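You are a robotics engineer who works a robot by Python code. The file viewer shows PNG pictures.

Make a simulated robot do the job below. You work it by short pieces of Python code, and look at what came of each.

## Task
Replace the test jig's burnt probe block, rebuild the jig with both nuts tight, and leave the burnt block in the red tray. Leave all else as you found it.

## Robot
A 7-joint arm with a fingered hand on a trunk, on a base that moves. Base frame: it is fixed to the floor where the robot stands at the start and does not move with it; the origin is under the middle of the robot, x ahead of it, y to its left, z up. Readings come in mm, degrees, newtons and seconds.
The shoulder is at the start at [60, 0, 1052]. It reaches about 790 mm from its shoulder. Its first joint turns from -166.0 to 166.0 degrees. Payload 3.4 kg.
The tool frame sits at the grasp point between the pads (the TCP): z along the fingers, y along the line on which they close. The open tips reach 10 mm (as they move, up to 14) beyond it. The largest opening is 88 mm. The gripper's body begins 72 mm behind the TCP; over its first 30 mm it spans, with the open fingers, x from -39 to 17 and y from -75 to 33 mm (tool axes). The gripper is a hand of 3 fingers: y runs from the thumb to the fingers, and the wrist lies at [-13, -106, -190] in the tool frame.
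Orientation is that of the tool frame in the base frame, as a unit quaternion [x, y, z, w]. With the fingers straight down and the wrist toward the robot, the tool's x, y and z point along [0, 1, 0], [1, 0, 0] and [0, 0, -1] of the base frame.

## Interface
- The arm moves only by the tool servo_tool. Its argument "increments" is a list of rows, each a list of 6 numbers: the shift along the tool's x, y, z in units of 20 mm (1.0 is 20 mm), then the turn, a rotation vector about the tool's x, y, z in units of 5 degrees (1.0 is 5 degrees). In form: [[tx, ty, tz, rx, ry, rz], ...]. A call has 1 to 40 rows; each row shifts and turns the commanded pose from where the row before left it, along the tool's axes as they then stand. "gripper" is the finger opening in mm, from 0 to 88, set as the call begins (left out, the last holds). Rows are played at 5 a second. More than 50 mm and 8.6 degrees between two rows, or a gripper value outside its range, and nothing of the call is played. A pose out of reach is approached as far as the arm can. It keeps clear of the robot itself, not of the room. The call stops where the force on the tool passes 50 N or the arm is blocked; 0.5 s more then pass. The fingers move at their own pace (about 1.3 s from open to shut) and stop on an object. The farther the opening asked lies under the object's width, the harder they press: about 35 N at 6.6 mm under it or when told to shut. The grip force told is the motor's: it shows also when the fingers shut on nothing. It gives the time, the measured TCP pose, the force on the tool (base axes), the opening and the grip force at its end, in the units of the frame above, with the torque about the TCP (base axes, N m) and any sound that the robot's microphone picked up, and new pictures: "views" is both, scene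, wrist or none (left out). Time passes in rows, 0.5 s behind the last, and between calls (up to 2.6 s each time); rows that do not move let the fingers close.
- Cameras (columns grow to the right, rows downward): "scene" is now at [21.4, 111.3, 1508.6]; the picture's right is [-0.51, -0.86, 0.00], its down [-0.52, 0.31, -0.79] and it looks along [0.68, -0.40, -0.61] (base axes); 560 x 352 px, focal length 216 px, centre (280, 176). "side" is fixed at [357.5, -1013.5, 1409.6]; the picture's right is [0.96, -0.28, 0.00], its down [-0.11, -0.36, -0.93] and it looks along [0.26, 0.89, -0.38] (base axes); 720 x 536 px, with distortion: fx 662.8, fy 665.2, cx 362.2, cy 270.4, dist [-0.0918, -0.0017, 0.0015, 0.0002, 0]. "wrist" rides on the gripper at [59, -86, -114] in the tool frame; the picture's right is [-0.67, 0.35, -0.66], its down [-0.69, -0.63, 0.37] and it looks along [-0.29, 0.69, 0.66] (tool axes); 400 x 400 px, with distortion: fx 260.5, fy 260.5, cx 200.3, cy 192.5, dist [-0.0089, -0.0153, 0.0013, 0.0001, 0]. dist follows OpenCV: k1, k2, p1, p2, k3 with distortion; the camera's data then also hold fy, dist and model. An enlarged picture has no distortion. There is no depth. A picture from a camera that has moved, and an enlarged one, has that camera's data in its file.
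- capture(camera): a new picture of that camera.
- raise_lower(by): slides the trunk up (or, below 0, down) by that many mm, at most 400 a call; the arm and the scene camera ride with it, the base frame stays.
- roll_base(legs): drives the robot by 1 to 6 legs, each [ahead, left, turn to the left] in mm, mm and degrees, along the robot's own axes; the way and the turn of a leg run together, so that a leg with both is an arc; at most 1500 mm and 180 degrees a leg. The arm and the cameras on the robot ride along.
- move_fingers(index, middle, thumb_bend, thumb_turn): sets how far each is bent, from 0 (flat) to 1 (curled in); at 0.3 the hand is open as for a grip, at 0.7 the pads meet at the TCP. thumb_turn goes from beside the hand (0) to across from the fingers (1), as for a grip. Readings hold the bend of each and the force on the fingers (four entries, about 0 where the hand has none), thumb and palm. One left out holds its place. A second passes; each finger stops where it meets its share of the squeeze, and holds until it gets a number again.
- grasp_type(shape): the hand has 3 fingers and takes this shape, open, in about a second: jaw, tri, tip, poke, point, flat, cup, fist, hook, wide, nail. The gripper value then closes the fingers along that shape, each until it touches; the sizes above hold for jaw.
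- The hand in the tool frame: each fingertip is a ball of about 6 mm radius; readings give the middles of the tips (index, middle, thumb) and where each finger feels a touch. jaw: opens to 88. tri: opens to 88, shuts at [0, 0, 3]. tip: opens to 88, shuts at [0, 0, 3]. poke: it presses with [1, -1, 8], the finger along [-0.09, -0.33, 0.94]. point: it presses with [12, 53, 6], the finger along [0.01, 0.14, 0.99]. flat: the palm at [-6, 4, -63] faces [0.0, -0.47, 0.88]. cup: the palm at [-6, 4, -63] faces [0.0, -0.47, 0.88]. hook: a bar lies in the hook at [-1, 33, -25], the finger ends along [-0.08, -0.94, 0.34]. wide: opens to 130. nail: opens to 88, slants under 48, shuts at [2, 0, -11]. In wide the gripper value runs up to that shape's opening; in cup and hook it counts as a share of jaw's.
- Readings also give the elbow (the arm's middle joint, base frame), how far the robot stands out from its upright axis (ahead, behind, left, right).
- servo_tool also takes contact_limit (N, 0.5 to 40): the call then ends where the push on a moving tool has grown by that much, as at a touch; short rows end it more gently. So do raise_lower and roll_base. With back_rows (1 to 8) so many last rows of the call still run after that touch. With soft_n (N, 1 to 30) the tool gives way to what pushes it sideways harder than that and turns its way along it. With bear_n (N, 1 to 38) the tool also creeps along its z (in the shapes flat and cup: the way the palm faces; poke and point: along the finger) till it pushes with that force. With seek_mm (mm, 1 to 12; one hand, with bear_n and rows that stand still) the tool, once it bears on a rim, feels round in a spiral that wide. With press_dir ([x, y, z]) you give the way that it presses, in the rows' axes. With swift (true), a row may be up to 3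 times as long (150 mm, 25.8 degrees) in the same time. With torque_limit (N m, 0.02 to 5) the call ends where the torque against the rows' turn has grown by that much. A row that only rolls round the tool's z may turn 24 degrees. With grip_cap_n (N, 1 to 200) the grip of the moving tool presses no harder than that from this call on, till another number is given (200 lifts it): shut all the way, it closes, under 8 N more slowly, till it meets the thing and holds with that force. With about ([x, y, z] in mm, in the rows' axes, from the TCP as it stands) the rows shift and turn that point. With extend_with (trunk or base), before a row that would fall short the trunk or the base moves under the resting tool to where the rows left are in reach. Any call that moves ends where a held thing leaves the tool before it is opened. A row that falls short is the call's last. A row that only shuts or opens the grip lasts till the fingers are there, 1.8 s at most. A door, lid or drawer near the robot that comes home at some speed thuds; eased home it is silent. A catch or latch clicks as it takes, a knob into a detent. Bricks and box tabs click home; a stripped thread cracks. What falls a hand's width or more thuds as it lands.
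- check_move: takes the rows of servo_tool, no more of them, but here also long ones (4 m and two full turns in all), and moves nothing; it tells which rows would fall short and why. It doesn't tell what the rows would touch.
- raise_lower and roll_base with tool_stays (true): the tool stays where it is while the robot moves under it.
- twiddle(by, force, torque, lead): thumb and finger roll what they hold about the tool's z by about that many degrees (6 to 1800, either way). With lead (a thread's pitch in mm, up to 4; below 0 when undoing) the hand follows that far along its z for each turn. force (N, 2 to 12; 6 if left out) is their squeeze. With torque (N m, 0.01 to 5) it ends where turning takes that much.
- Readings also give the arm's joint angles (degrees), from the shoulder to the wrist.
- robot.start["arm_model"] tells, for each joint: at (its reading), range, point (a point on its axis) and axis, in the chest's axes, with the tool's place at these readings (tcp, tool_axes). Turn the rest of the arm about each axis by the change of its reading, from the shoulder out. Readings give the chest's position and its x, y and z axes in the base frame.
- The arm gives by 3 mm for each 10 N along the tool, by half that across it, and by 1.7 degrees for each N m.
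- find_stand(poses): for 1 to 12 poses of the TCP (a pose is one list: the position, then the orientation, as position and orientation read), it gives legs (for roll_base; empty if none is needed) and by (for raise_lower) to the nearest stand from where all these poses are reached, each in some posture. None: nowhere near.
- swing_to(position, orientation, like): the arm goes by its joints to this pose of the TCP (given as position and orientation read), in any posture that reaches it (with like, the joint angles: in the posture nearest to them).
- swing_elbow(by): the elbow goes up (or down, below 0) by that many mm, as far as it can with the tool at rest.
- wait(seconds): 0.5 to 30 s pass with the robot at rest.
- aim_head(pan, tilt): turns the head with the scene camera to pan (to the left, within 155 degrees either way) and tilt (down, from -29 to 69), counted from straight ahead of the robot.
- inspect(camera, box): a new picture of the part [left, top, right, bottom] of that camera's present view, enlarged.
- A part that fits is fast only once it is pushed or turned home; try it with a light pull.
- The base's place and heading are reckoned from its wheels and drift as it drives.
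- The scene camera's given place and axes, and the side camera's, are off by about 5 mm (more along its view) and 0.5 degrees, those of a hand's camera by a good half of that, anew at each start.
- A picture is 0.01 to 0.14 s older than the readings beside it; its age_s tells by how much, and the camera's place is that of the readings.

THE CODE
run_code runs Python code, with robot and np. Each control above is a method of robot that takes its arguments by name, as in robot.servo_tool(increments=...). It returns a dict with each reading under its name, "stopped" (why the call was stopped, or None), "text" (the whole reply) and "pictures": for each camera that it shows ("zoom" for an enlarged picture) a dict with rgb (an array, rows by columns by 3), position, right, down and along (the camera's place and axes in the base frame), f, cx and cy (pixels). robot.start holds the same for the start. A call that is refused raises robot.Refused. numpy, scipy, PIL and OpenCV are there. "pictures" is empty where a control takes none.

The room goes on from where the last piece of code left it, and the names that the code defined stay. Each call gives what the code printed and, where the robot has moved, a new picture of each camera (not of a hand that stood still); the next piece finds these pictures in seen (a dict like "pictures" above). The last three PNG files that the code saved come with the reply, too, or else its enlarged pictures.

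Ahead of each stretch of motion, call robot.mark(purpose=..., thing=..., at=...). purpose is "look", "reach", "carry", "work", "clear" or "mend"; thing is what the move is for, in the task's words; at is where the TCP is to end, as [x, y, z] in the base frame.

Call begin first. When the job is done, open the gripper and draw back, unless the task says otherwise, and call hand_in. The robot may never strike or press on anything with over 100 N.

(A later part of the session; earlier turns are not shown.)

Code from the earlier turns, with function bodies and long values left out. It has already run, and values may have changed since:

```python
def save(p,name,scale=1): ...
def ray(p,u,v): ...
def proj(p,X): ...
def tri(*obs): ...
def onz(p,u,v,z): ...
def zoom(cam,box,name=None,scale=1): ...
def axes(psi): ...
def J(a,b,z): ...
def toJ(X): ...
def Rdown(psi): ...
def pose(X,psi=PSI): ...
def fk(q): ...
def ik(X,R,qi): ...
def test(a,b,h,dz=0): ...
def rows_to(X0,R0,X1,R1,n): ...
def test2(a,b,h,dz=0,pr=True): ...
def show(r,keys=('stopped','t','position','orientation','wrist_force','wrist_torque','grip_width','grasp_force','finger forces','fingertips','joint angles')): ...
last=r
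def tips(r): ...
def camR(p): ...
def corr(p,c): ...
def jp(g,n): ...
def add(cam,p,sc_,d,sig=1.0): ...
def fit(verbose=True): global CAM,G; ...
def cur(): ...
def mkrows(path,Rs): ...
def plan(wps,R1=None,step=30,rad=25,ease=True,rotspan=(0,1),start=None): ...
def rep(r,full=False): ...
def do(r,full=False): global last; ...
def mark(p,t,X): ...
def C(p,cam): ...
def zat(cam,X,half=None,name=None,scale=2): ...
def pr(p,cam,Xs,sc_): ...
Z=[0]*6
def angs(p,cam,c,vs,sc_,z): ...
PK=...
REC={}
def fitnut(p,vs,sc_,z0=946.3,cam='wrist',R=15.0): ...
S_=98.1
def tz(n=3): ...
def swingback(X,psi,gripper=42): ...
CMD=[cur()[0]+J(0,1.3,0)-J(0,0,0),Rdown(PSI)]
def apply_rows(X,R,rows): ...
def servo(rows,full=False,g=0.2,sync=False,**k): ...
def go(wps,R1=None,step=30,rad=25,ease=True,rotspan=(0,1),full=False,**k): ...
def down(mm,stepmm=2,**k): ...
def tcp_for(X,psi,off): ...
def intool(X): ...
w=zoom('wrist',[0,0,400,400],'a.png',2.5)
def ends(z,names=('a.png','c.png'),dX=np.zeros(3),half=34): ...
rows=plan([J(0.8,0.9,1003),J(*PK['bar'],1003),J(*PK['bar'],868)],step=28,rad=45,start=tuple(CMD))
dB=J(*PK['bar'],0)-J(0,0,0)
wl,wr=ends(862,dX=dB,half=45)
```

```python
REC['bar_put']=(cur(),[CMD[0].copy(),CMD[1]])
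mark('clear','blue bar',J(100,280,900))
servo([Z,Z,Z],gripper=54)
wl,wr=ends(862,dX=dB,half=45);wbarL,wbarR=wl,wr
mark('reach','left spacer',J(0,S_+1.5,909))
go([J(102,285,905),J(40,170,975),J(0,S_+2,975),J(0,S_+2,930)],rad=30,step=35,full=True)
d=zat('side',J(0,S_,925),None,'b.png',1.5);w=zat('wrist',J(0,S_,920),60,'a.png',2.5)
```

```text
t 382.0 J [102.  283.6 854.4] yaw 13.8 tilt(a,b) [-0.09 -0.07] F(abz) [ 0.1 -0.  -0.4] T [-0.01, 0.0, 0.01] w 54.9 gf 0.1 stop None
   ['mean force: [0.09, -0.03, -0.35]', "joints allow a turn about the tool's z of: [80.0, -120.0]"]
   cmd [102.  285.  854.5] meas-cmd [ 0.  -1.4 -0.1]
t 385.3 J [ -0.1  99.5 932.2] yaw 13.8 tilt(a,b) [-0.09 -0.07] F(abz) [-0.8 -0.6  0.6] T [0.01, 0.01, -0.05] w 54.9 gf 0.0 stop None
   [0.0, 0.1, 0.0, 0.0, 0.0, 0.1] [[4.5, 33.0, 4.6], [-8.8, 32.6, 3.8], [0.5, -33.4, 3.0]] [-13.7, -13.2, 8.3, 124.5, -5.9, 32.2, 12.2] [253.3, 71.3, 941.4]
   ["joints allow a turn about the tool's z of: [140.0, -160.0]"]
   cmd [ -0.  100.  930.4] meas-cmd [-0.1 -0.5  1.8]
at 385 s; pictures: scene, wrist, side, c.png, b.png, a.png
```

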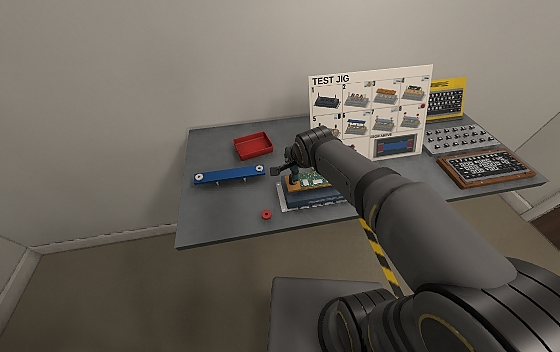

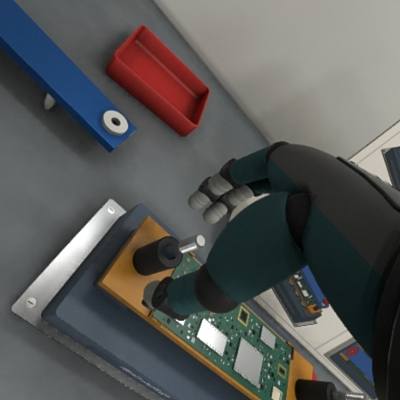

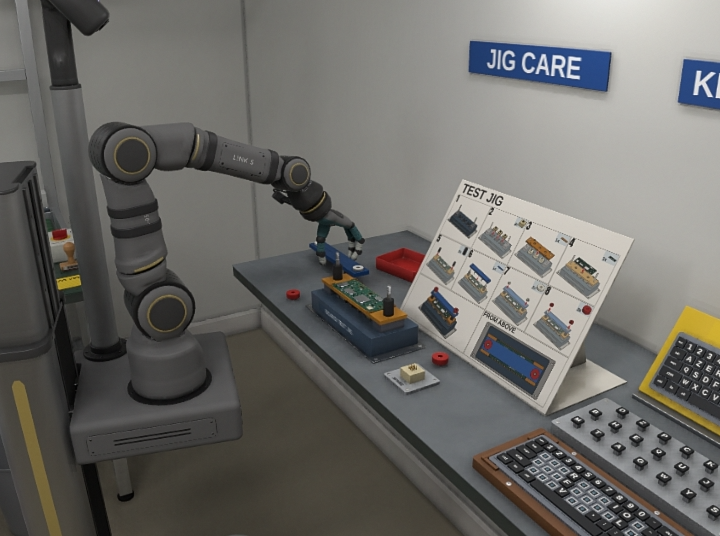

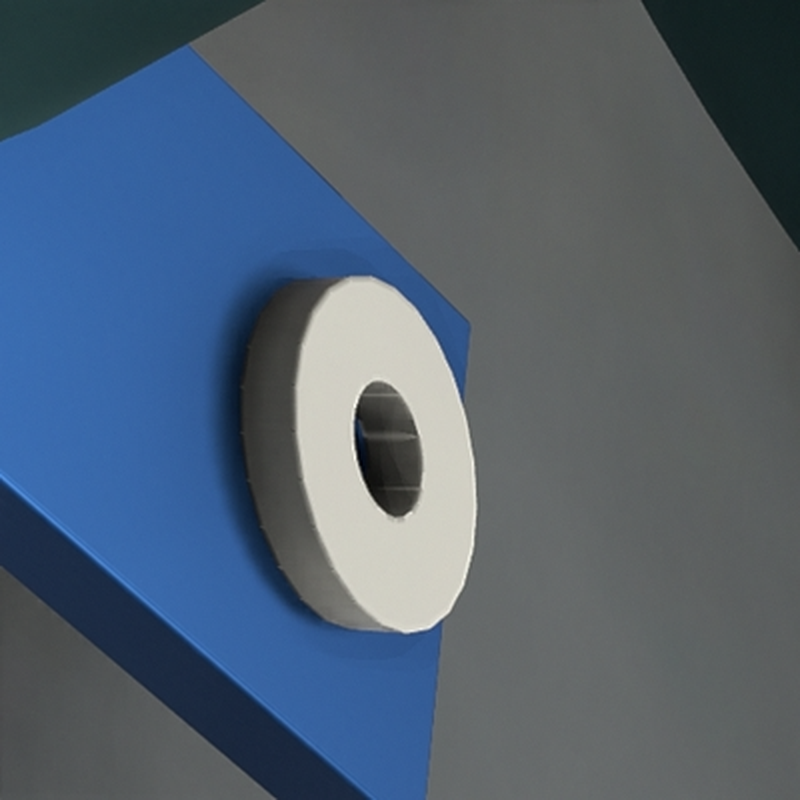

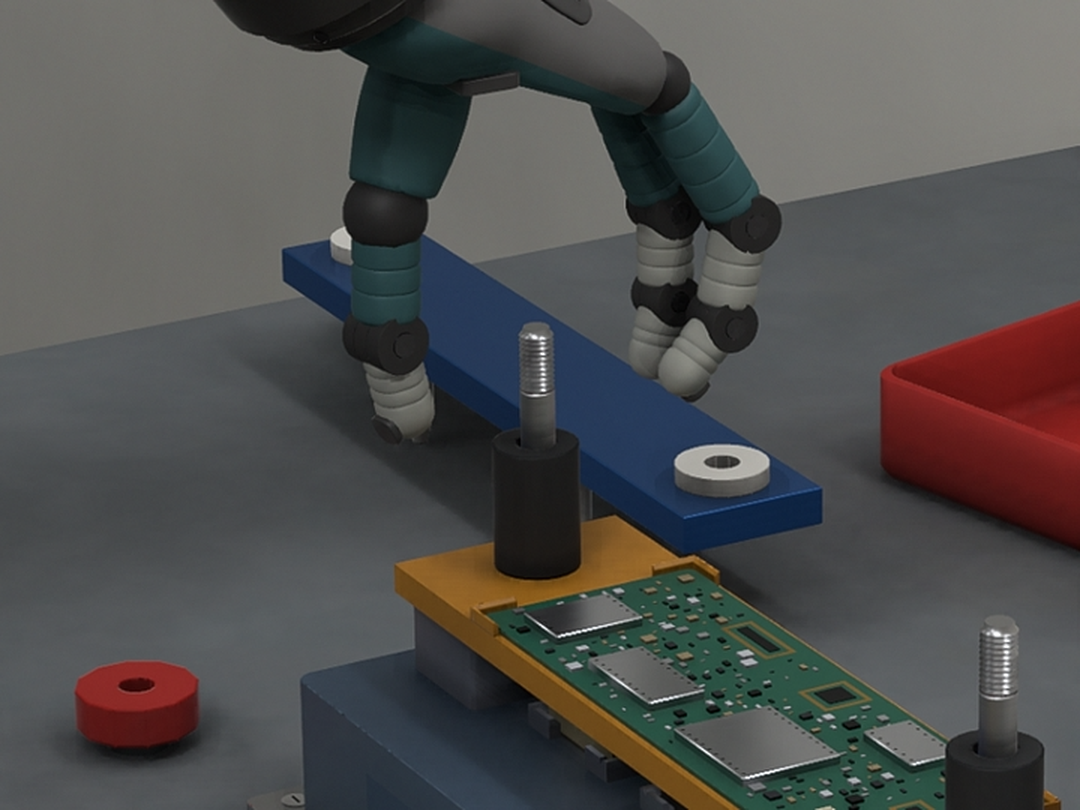

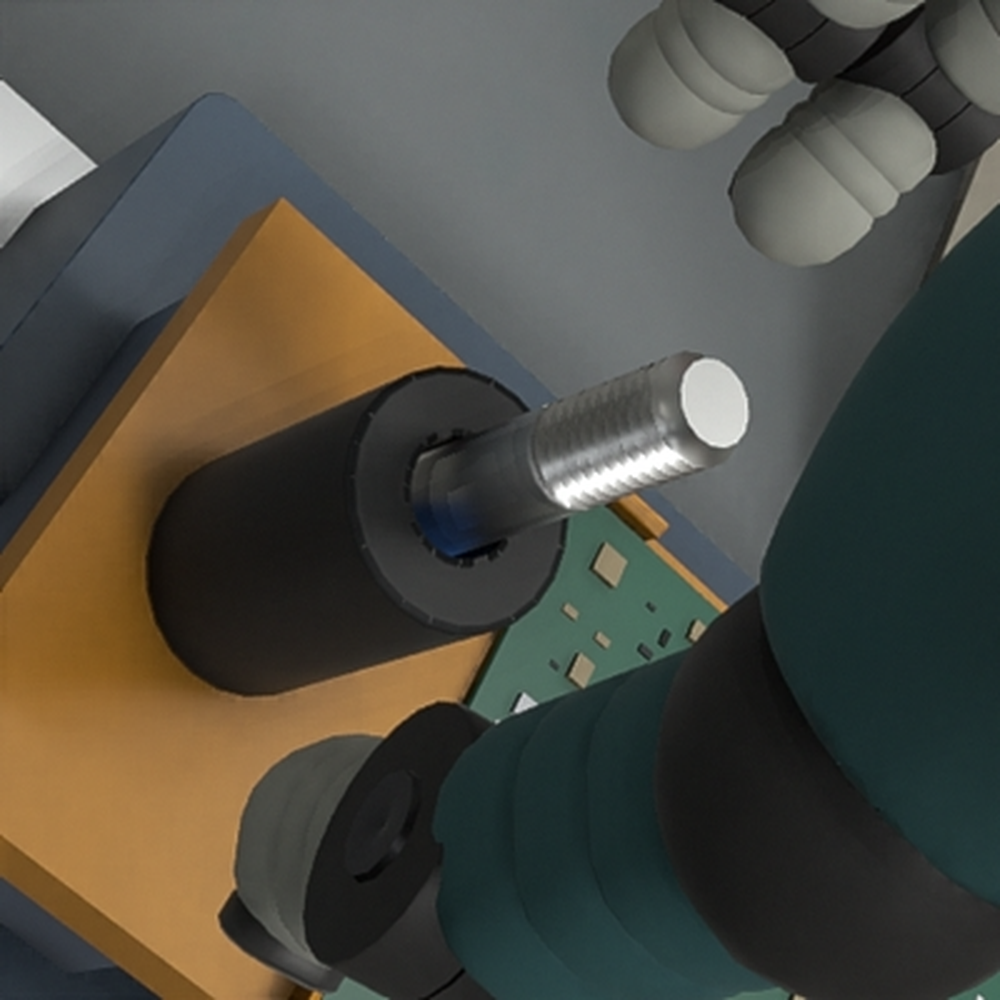

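```python
Rt=onz(C(w,'wrist'),714/2.5,402/2.5,944.0);Sp=onz(C(w,'wrist'),460/2.5,497/2.5,916.3);print(toJ(Rt),intool(Rt),toJ(Sp),intool(Sp))
e=intool(Rt)[:2]-np.array([-1.2,-0.3]);print(e)
dX=cur()[1].apply([e[0],e[1],0])
tg=CMD[0]+dX;tg[2]=909.5
go([tg+[0,0,8],tg],step=12,gripper=34)
servo([Z]*4,gripper=0,grip_cap_n=12,full=True)
REC['spacL_grip']=(cur(),[CMD[0].copy(),CMD[1]])
d=zat('side',J(0,S_,925),None,'b.png',1.5);w=zat('wrist',J(0,S_,915),60,'a.png',2.5)
```

```text
[  1.2  98.3 944. ] [ -1.1   1.2 -11.8] [  0.2  99.  916.3] [-0.5  0.3 15.9]
[0.1 1.5]
t 386.4 J [  0.7 100.5 909. ] yaw 13.8 tilt(a,b) [-0.09 -0.07] F(abz) [ 0.5  0.1 -0.5] T [-0.05, 0.01, 0.01] w 33.3 gf 0.1 stop None
   ["joints allow a turn about the tool's z of: [150.0, 0.0]"]
   cmd [  1.3 100.2 909.4] meas-cmd [-0.6  0.3 -0.4]
t 388.7 J [  0.5 100.8 909.3] yaw 13.8 tilt(a,b) [-0.09 -0.07] F(abz) [-0.7  0.2  0.2] T [0.03, 0.0, 0.02] w 12.0 gf 12.1 stop None
   [5.6, 3.0, 0.0, 0.1, 9.8, 0.0] [[5.6, 9.2, 3.8], [-10.0, 9.7, 3.1], [1.0, -13.7, 2.0]] [-13.1, -11.5, 9.0, 127.2, -7.2, 28.0, 13.7] [252.2, 70.0, 941.7]
   ['mean force: [-0.53, 0.23, 0.05]', 'touch: [[3.7, 6.7, 3.5], [-8.3, 7.1, 3.0], [-0.3, -9.7, 2.2]]', "joints allow a turn about the tool's z of: [150.0, 0.0]"]
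   cmd [  1.3 100.2 909.4] meas-cmd [-0.8  0.6 -0.1]
at 389 s; pictures: scene, wrist, side, b.png, a.png
```

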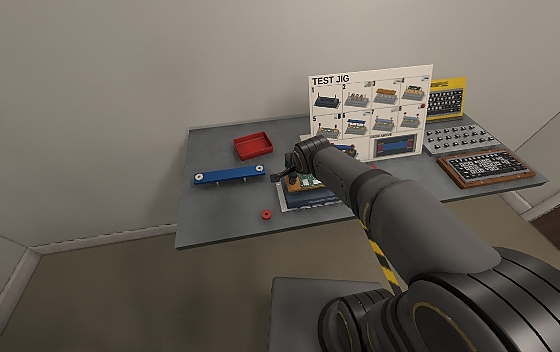

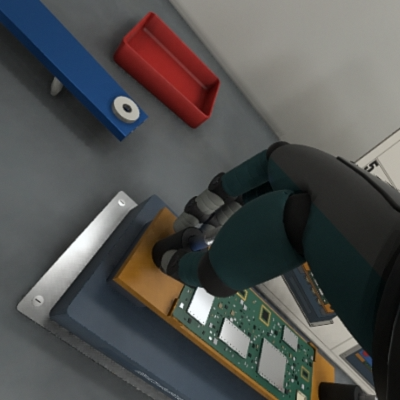

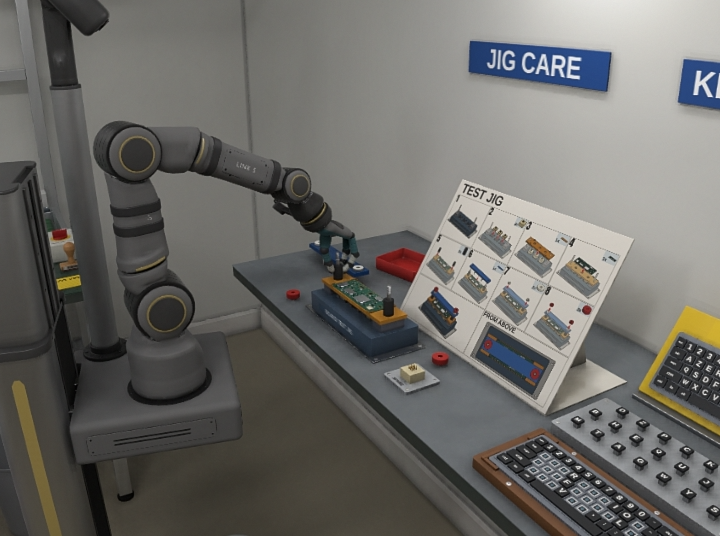

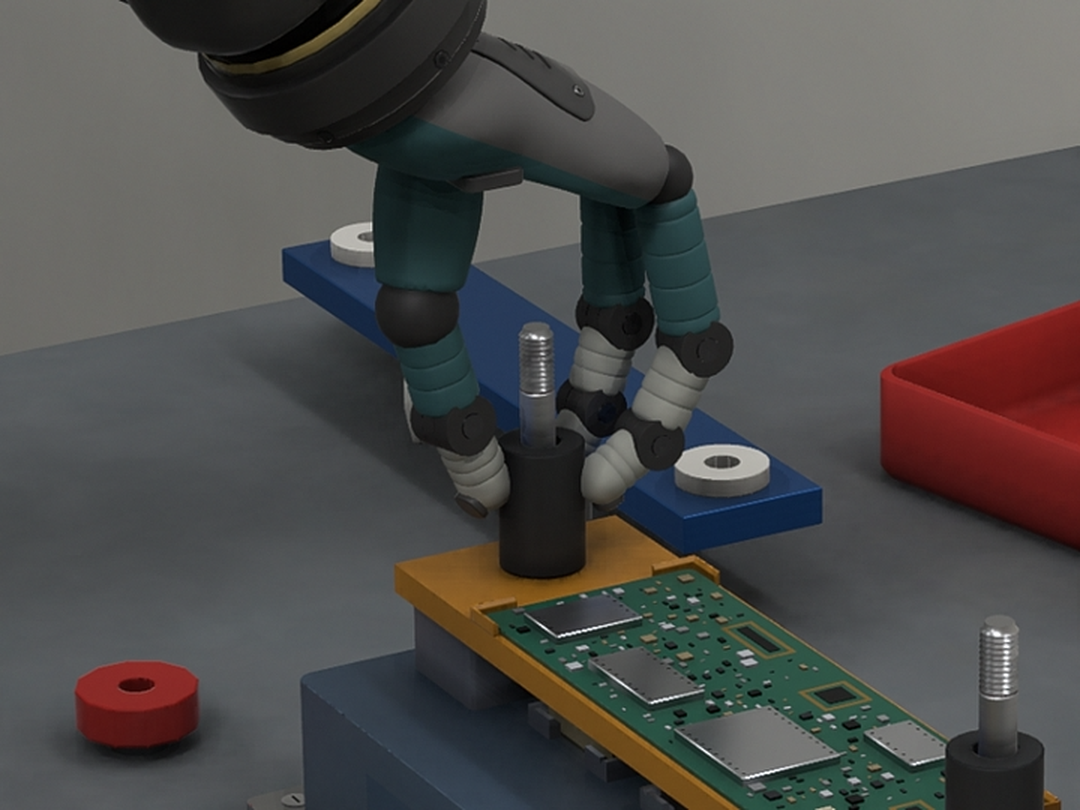

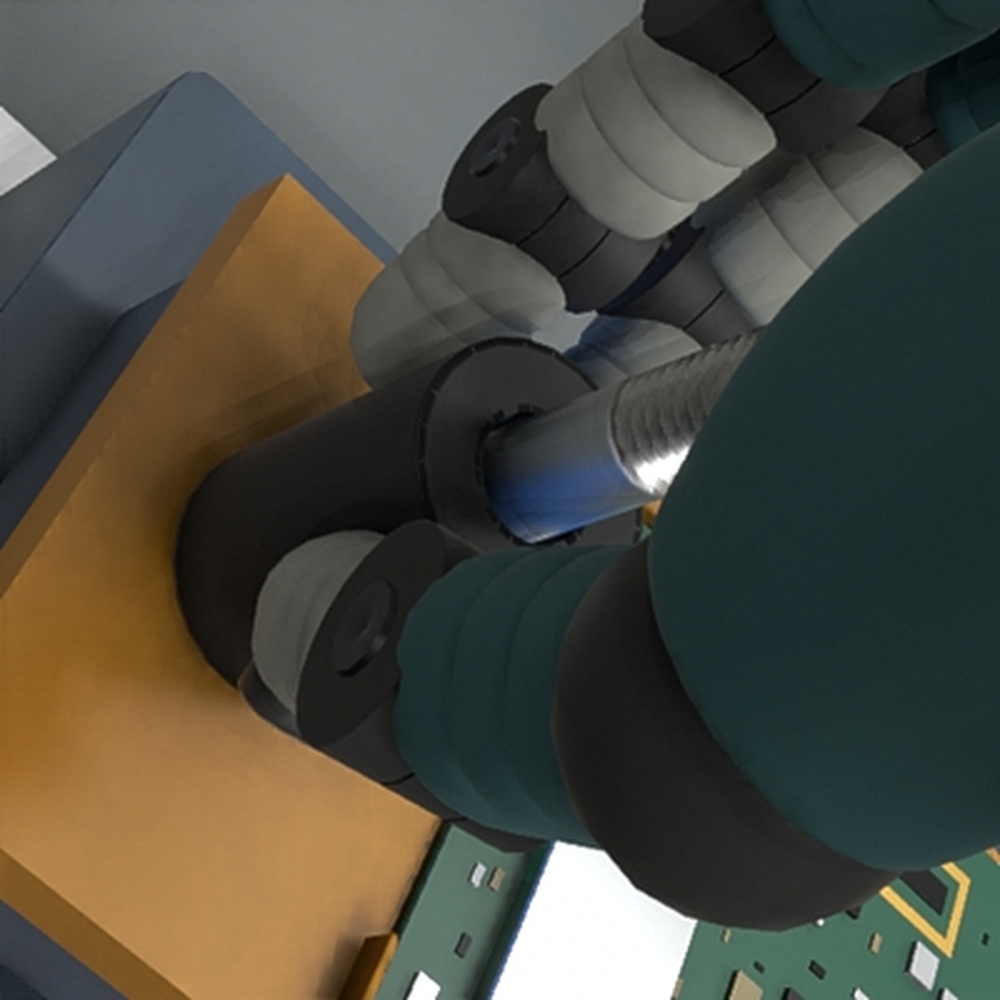

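```python
PK.update(spacL=(10,360),spacR=(10,210))
mark('carry','left spacer',J(*PK['spacL'],843))
down(-64,4,contact_limit=6,full=True)
d=zat('side',J(0,S_,955),None,'c.png',1.5);dSL=d
if not last['stopped']:
    x0=toJ(CMD[0])
    rows=plan([J(x0[0],x0[1],985),J(10,170,985),J(*PK['spacL'],905),J(*PK['spacL'],852)],step=35,rad=30,start=tuple(CMD))
    servo(rows,full=True)
    d=zat('side',cur()[0],None,'b.png',1.5);w=zat('wrist',cur()[0]+[0,0,-5],60,'a.png',2.5)
```

```text
t 392.4 J [  2.8 100.  972.7] yaw 13.8 tilt(a,b) [-0.09 -0.07] F(abz) [ 1.   1.3 -0.5] T [0.02, 0.02, 0.01] w 12.5 gf 12.5 stop None
   [6.5, 4.4, 0.0, 0.0, 9.9, 0.0] [[5.6, 9.2, 3.8], [-8.9, 10.8, 2.1], [-0.5, -13.7, 2.6]] [-14.0, -14.7, 7.5, 118.2, -4.4, 40.0, 10.2] [252.3, 69.9, 941.7]
   ['touch: [[4.0, 5.4, 2.3], [-8.3, 7.2, 2.4], [-0.9, -9.7, 2.4]]', "joints allow a turn about the tool's z of: [120.0, -140.0]"]
   cmd [  1.6 100.1 973.3] meas-cmd [ 1.2 -0.1 -0.6]
t 396.2 J [ 11.5 359.8 852.3] yaw 13.8 tilt(a,b) [-0.09 -0.07] F(abz) [ 0.3  0.4 -0.3] T [0.02, -0.03, -0.01] w 12.9 gf 12.4 stop None
   [6.1, 4.8, 0.0, 0.0, 10.2, 0.1] [[5.6, 9.2, 3.8], [-9.1, 10.1, 1.8], [0.9, -13.7, 1.8]] [-36.5, 24.4, 29.6, 98.7, -56.6, 47.1, 82.9] [252.5, 70.4, 941.7]
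   ['touch: [[4.7, 6.7, 3.5], [-8.3, 6.8, 3.2], [0.7, -10.1, 2.5]]', "joints allow a turn about the tool's z of: [80.0, -150.0]"]
   cmd [ 10.3 360.  852.1] meas-cmd [ 1.2 -0.2  0.2]
at 396 s; pictures: scene, wrist, side, c.png, b.png, a.png
```

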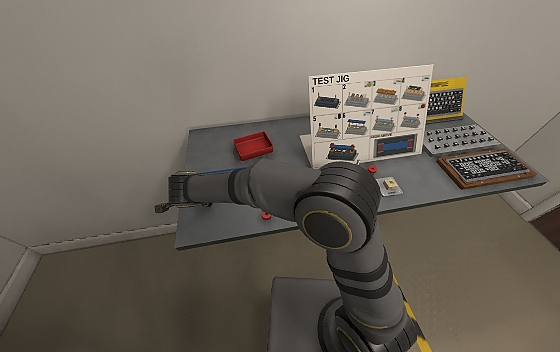

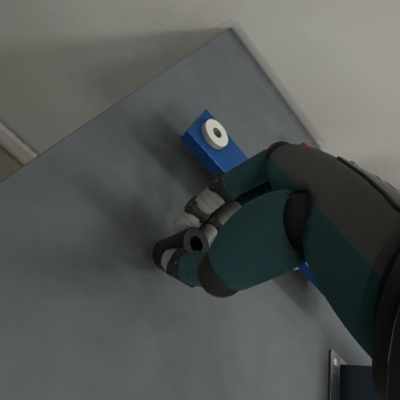

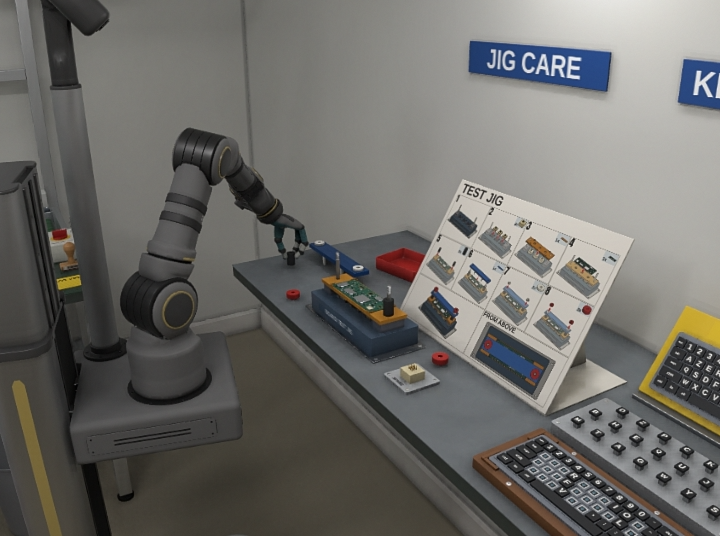

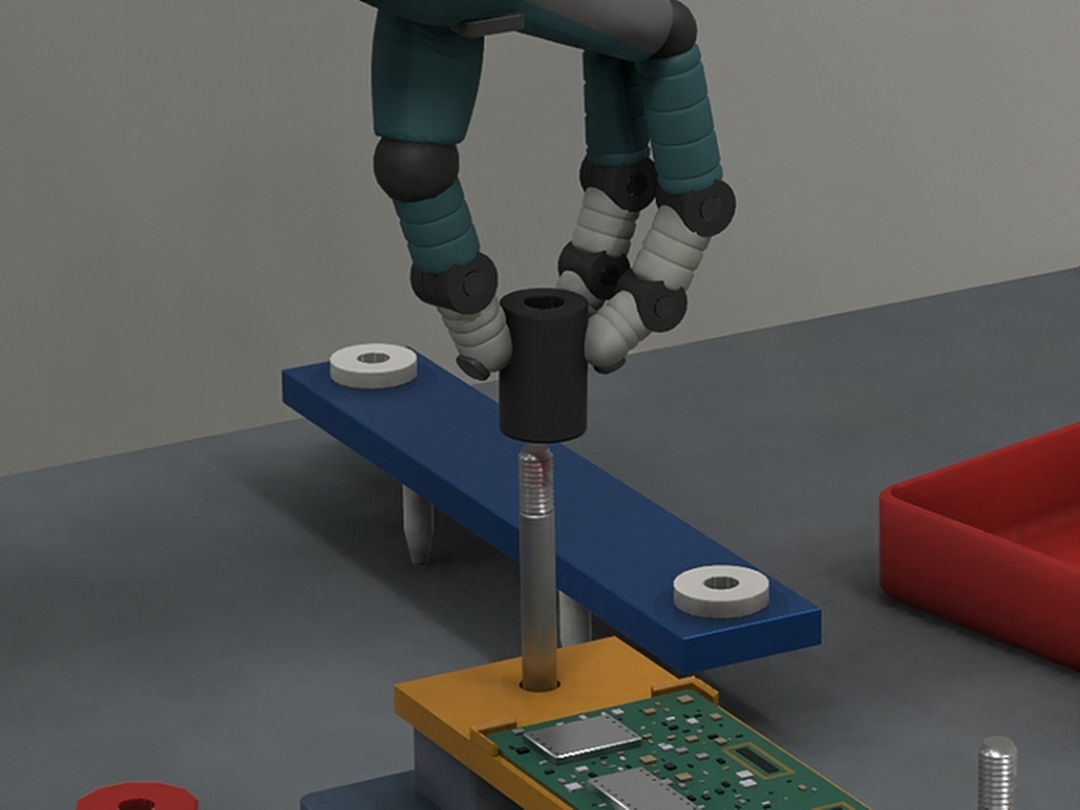

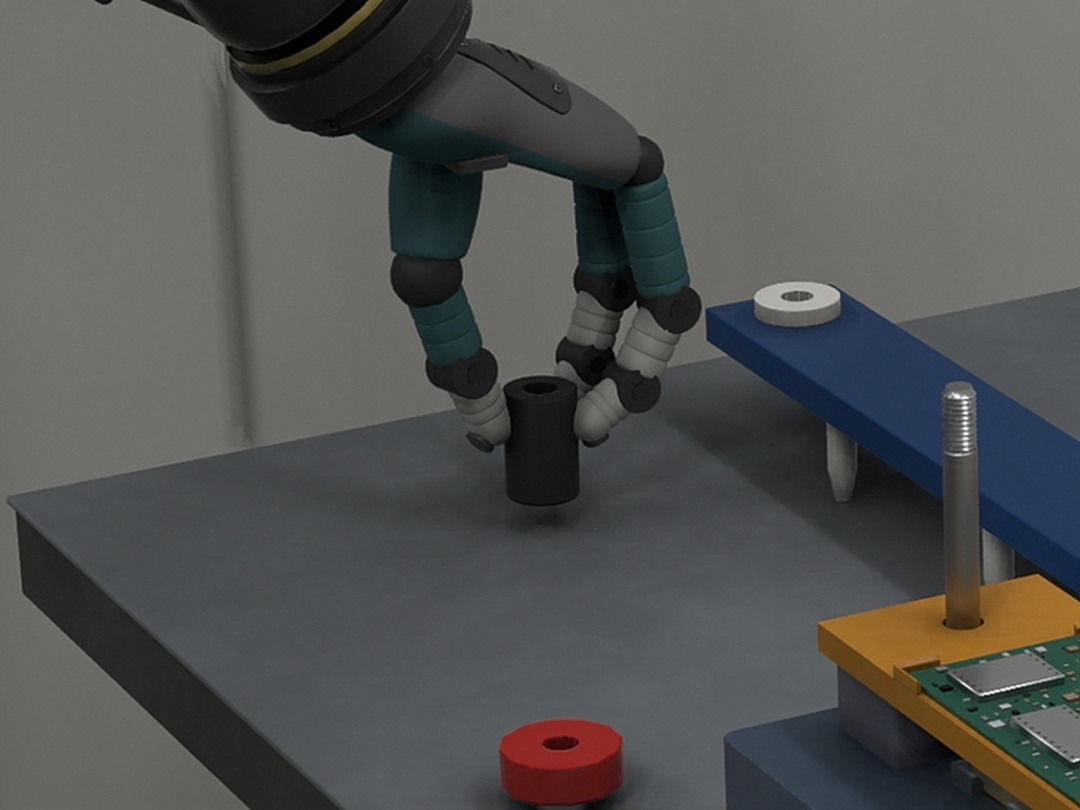

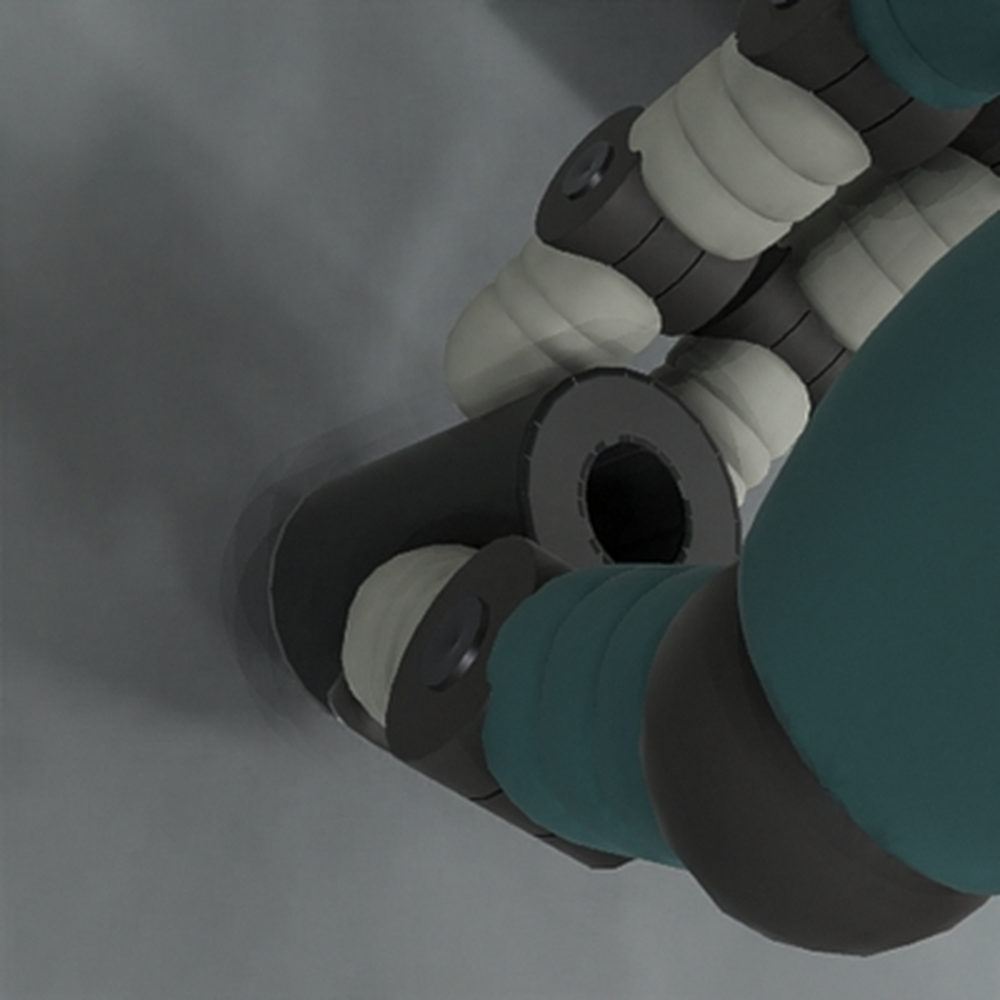

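```python
down(15,1.3,contact_limit=2)
REC['spacL_put']=(cur(),[CMD[0].copy(),CMD[1]])
mark('clear','left spacer',J(10,360,880))
servo([Z,Z,Z],gripper=36)
wSL=zat('wrist',cur()[0]+[0,0,-5],60,'c.png',2.5)
mark('reach','right spacer',J(0,-S_+1.5,909))
go([J(10.3,360,900),J(5,190,980),J(0,-S_+1.5,980),J(0,-S_+1.5,930)],rad=30,step=40,full=True)
d=zat('side',J(0,-S_,925),None,'b.png',1.5);w=zat('wrist',J(0,-S_,920),60,'a.png',2.5)
```

```text
t 398.8 J [ 11.4 360.4 843.4] yaw 13.8 tilt(a,b) [-0.09 -0.07] F(abz) [-0.8  0.6  0.4] T [-0.01, 0.01, 0.03] w 12.8 gf 11.6 stop stopped in row 11: the force on the tool changed by as much as was asked; the commanded pose now lies on the row's line, as far along as the tool got
   ['touch: [[2.9, 6.0, 3.8], [-8.1, 6.7, 1.3], [0.2, -9.8, 2.6]]', "joints allow a turn about the tool's z of: [90.0, -150.0]", "stopped in row 11: the force on the tool changed by as much as was asked; the commanded pose now lies on the row's line, as far along as the tool got"]
   cmd [ 10.3 360.  843.4] meas-cmd [1.1 0.4 0. ]
t 400.6 J [ 10.9 357.2 843.6] yaw 13.8 tilt(a,b) [-0.09 -0.07] F(abz) [ 1.   0.3 -0.3] T [0.0, -0.02, 0.02] w 36.2 gf 0.0 stop None
   ['mean force: [-0.04, -0.03, 0.37]', "joints allow a turn about the tool's z of: [90.0, -150.0]"]
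   cmd [ 10.3 360.  843.4] meas-cmd [ 0.6 -2.8  0.2]
t 405.9 J [ -1.5 -97.5 930.9] yaw 13.8 tilt(a,b) [-0.09 -0.07] F(abz) [-0.2 -0.3 -0.2] T [-0.04, 0.0, 0.0] w 36.2 gf 0.1 stop None
   [0.1, 0.1, 0.0, 0.0, 0.0, 0.1] [[4.6, 24.3, 2.9], [-8.8, 23.3, 3.3], [0.6, -24.8, 2.0]] [-10.9, -5.7, -25.4, 116.9, 24.1, 37.7, -44.3] [252.5, 69.7, 941.7]
   ["joints allow a turn about the tool's z of: [170.0, -120.0]"]
   cmd [ -0.3 -96.8 930.2] meas-cmd [-1.2 -0.7  0.7]
at 406 s; pictures: scene, wrist, side, c.png, b.png, a.png
```

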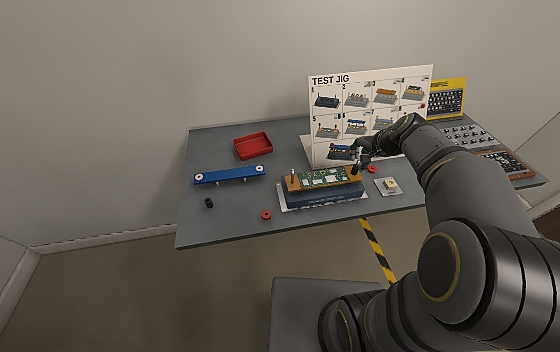

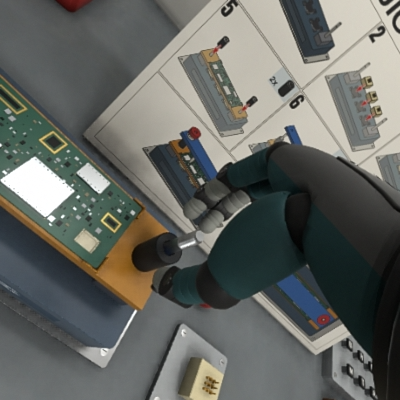

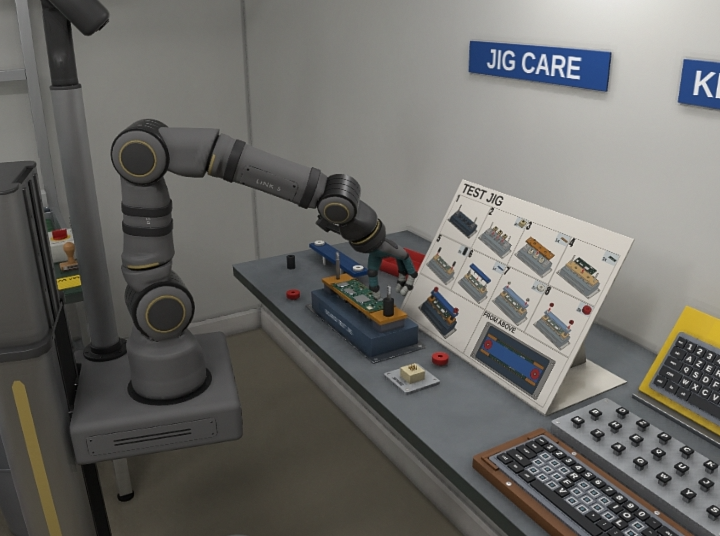

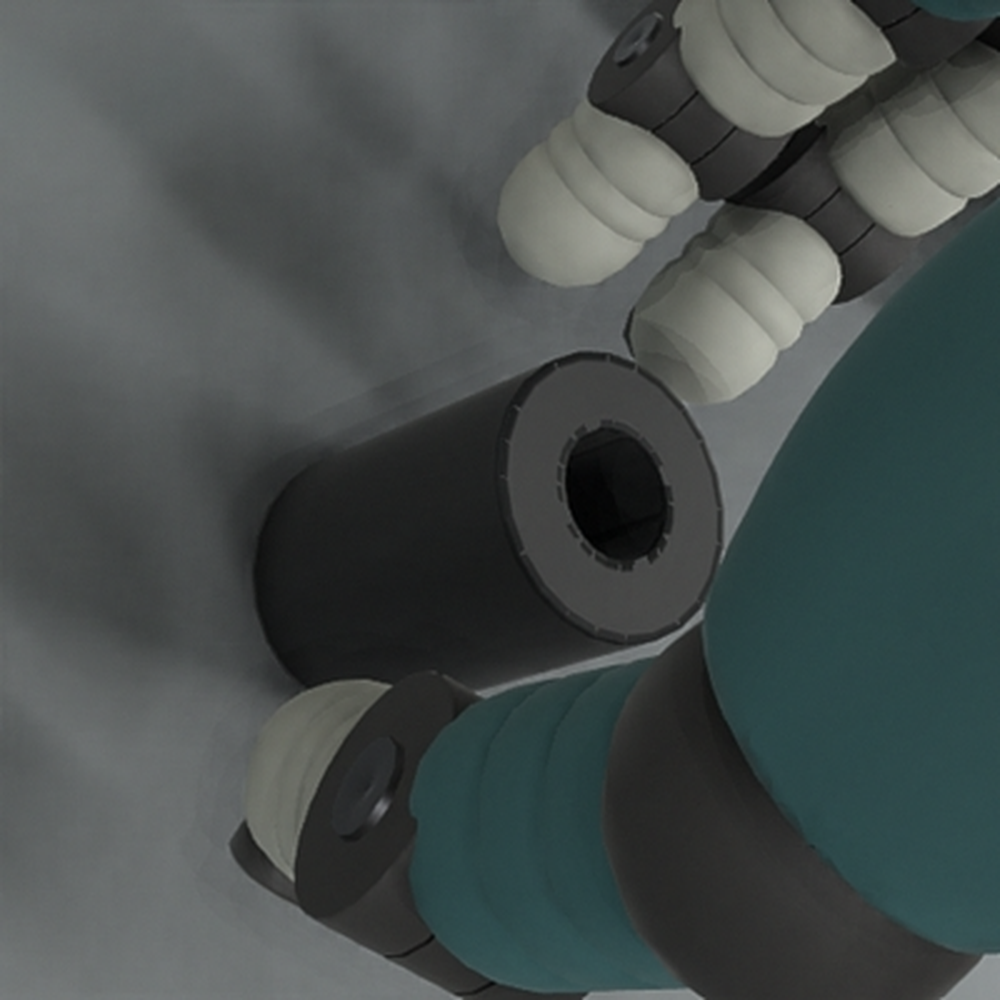

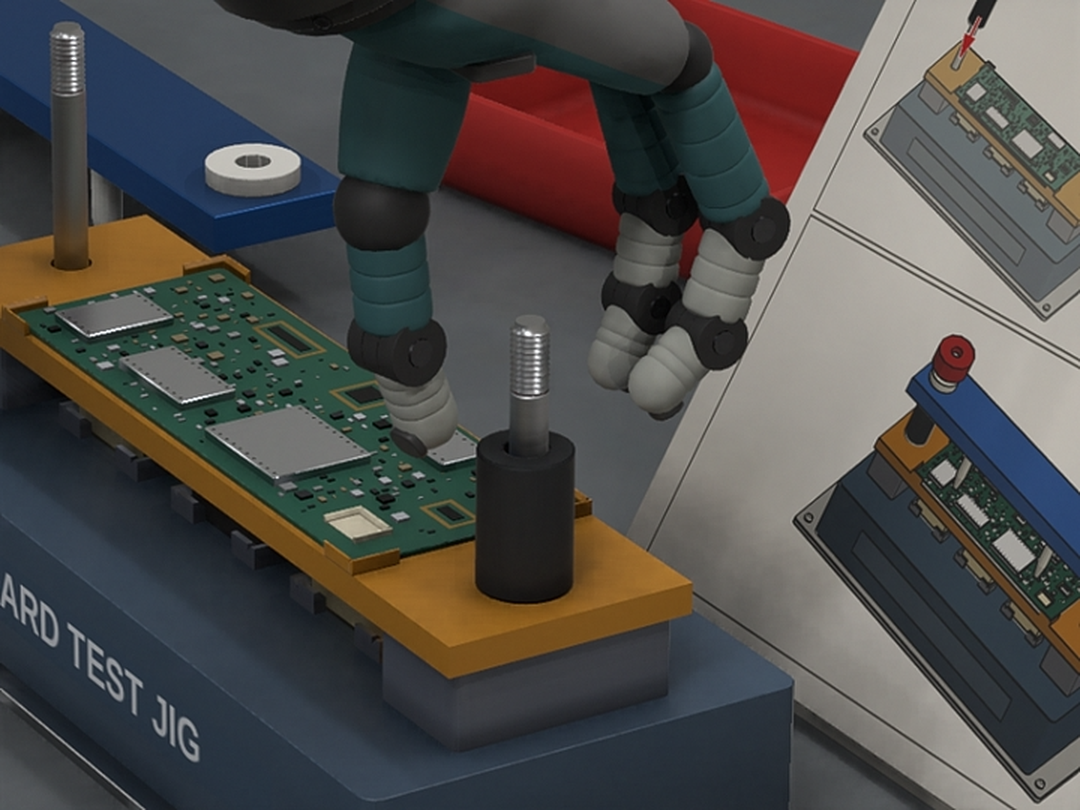

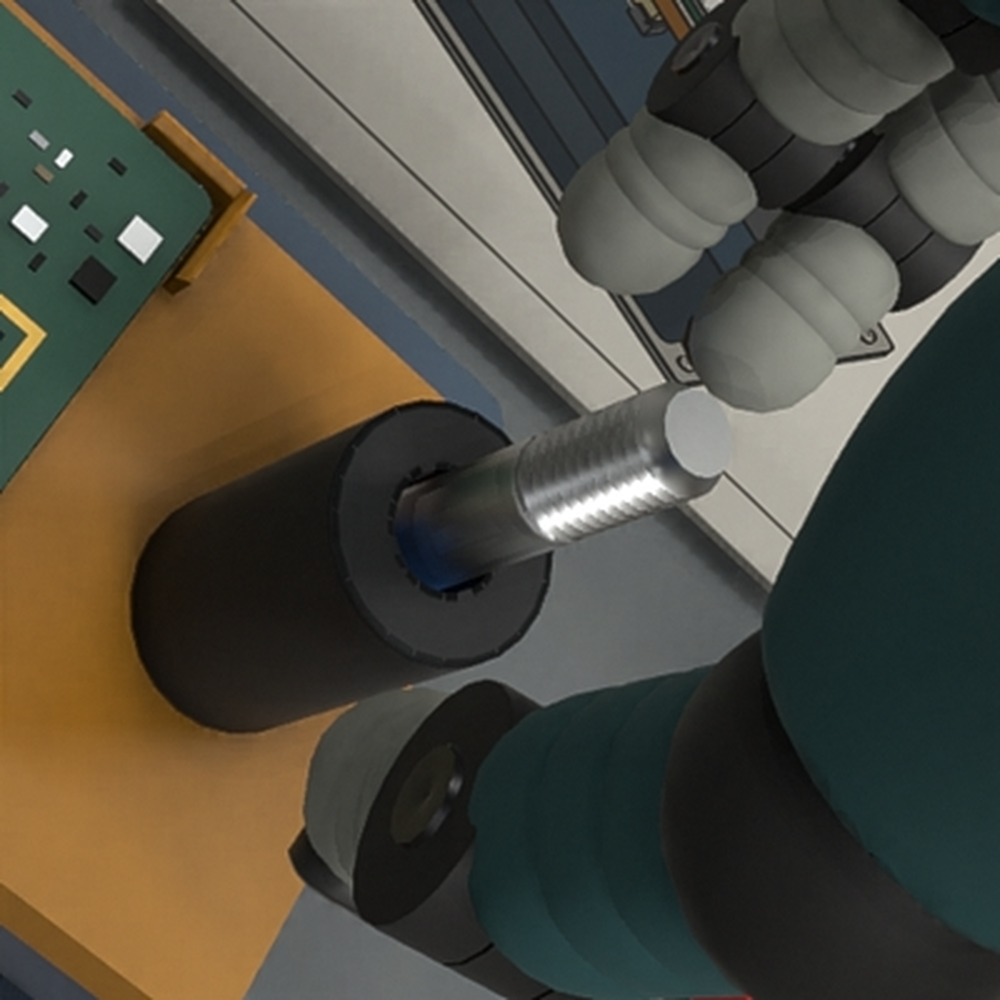

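```python
print('spacL',toJ(onz(C(wSL,'wrist'),613/2.5,496/2.5,850.3)))
Rt=onz(C(w,'wrist'),697/2.5,433/2.5,944.0);Sp=onz(C(w,'wrist'),444/2.5,532/2.5,916.3);print(toJ(Rt),intool(Rt),toJ(Sp),intool(Sp))
e=intool(Rt)[:2]-np.array([-1.5,-0.3]);print(e)
dX=cur()[1].apply([e[0],e[1],0])
tg=CMD[0]+dX;tg[2]=909.5
go([tg+[0,0,8],tg],step=12,g=0.1)
servo([Z]*4,gripper=0,grip_cap_n=12,full=True)
REC['spacR_grip']=(cur(),[CMD[0].copy(),CMD[1]])
mark('carry','right spacer',J(*PK['spacR'],843))
down(-64,4,contact_limit=6,full=True,g=0.1)
d=zat('side',J(0,-S_,955),None,'c.png',1.5);dSR=d
if not last['stopped']:
    x0=toJ(CMD[0])
    rows=plan([J(x0[0],x0[1],990),J(10,170,990),J(*PK['spacR'],940),J(*PK['spacR'],852)],step=38,rad=30,start=tuple(CMD))
    servo(rows,full=True,g=0.1)
    d=zat('side',cur()[0],None,'b.png',1.5)
```

```text
spacL [  9.1 355.5 850.3]
[ -1.9 -98.  944. ] [ -0.5  -0.5 -13.1] [ -2.9 -97.4 916.3] [ 0.2 -1.4 14.6]
[ 1.  -0.2]
t 407.3 J [ -1.4 -96.  909.6] yaw 13.8 tilt(a,b) [-0.09 -0.07] F(abz) [ 0.5 -0.5 -0.3] T [-0.01, 0.02, 0.02] w 36.2 gf 0.0 stop None
   ["joints allow a turn about the tool's z of: [10.0, -130.0]"]
   cmd [ -0.6 -95.8 909.5] meas-cmd [-0.8 -0.2  0.1]
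t 409.4 J [ -0.9 -95.6 909.5] yaw 13.8 tilt(a,b) [-0.09 -0.07] F(abz) [0.1 0.7 0.2] T [0.01, 0.02, 0.02] w 13.1 gf 8.7 stop None
   [4.7, 3.0, 0.1, 0.1, 7.2, 0.0] [[4.7, 9.8, 2.8], [-10.4, 10.7, 3.0], [-0.2, -13.8, 1.6]] [-11.3, -4.3, -25.8, 119.6, 27.3, 34.3, -47.8] [252.5, 69.7, 941.7]
   ['mean force: [0.14, -0.05, 0.04]', 'touch: [[4.1, 7.9, 3.6], [-8.7, 6.3, 3.0], [-1.1, -10.0, 2.4]]', "joints allow a turn about the tool's z of: [10.0, -130.0]"]
   cmd [ -0.6 -95.8 909.5] meas-cmd [-0.3  0.2  0. ]
t 413.1 J [ -2.2 -94.9 972.9] yaw 13.7 tilt(a,b) [-0.09 -0.07] F(abz) [ 0.1  0.4 -0.6] T [-0.01, -0.01, 0.0] w 13.9 gf 8.3 stop None
   [4.6, 3.1, 0.0, 0.0, 7.2, 0.0] [[5.3, 9.9, 3.8], [-8.4, 11.2, 3.1], [-0.2, -13.8, 1.6]] [-10.1, -8.3, -23.3, 111.4, 18.7, 44.5, -37.7] [252.4, 69.7, 941.7]
   ['touch: [[4.1, 6.1, 2.9], [-7.9, 6.9, 3.2], [-1.1, -10.4, 1.8]]', "joints allow a turn about the tool's z of: [150.0, -100.0]"]
   cmd [ -0.7 -95.7 973.4] meas-cmd [-1.5  0.8 -0.5]
t 416.9 J [  9.4 212.2 851.4] yaw 13.8 tilt(a,b) [-0.09 -0.07] F(abz) [-0.7 -0.1 -1. ] T [-0.01, 0.03, 0.02] w 13.2 gf 8.5 stop None
   [3.8, 3.8, 0.0, 0.0, 6.8, 0.0] [[5.2, 9.3, 3.2], [-8.4, 11.2, 3.1], [-0.2, -13.8, 1.6]] [-17.3, 4.3, 26.3, 122.9, -45.1, 27.1, 65.0] [252.5, 70.1, 941.7]
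   ['touch: [[2.7, 6.1, 3.1], [-7.6, 6.8, 3.1], [-0.5, -10.2, 1.3]]', "joints allow a turn about the tool's z of: [150.0, -10.0]"]
   cmd [  9.9 210.2 851.9] meas-cmd [-0.5  2.  -0.5]
at 417 s; pictures: scene, wrist, side, c.png, b.png
```

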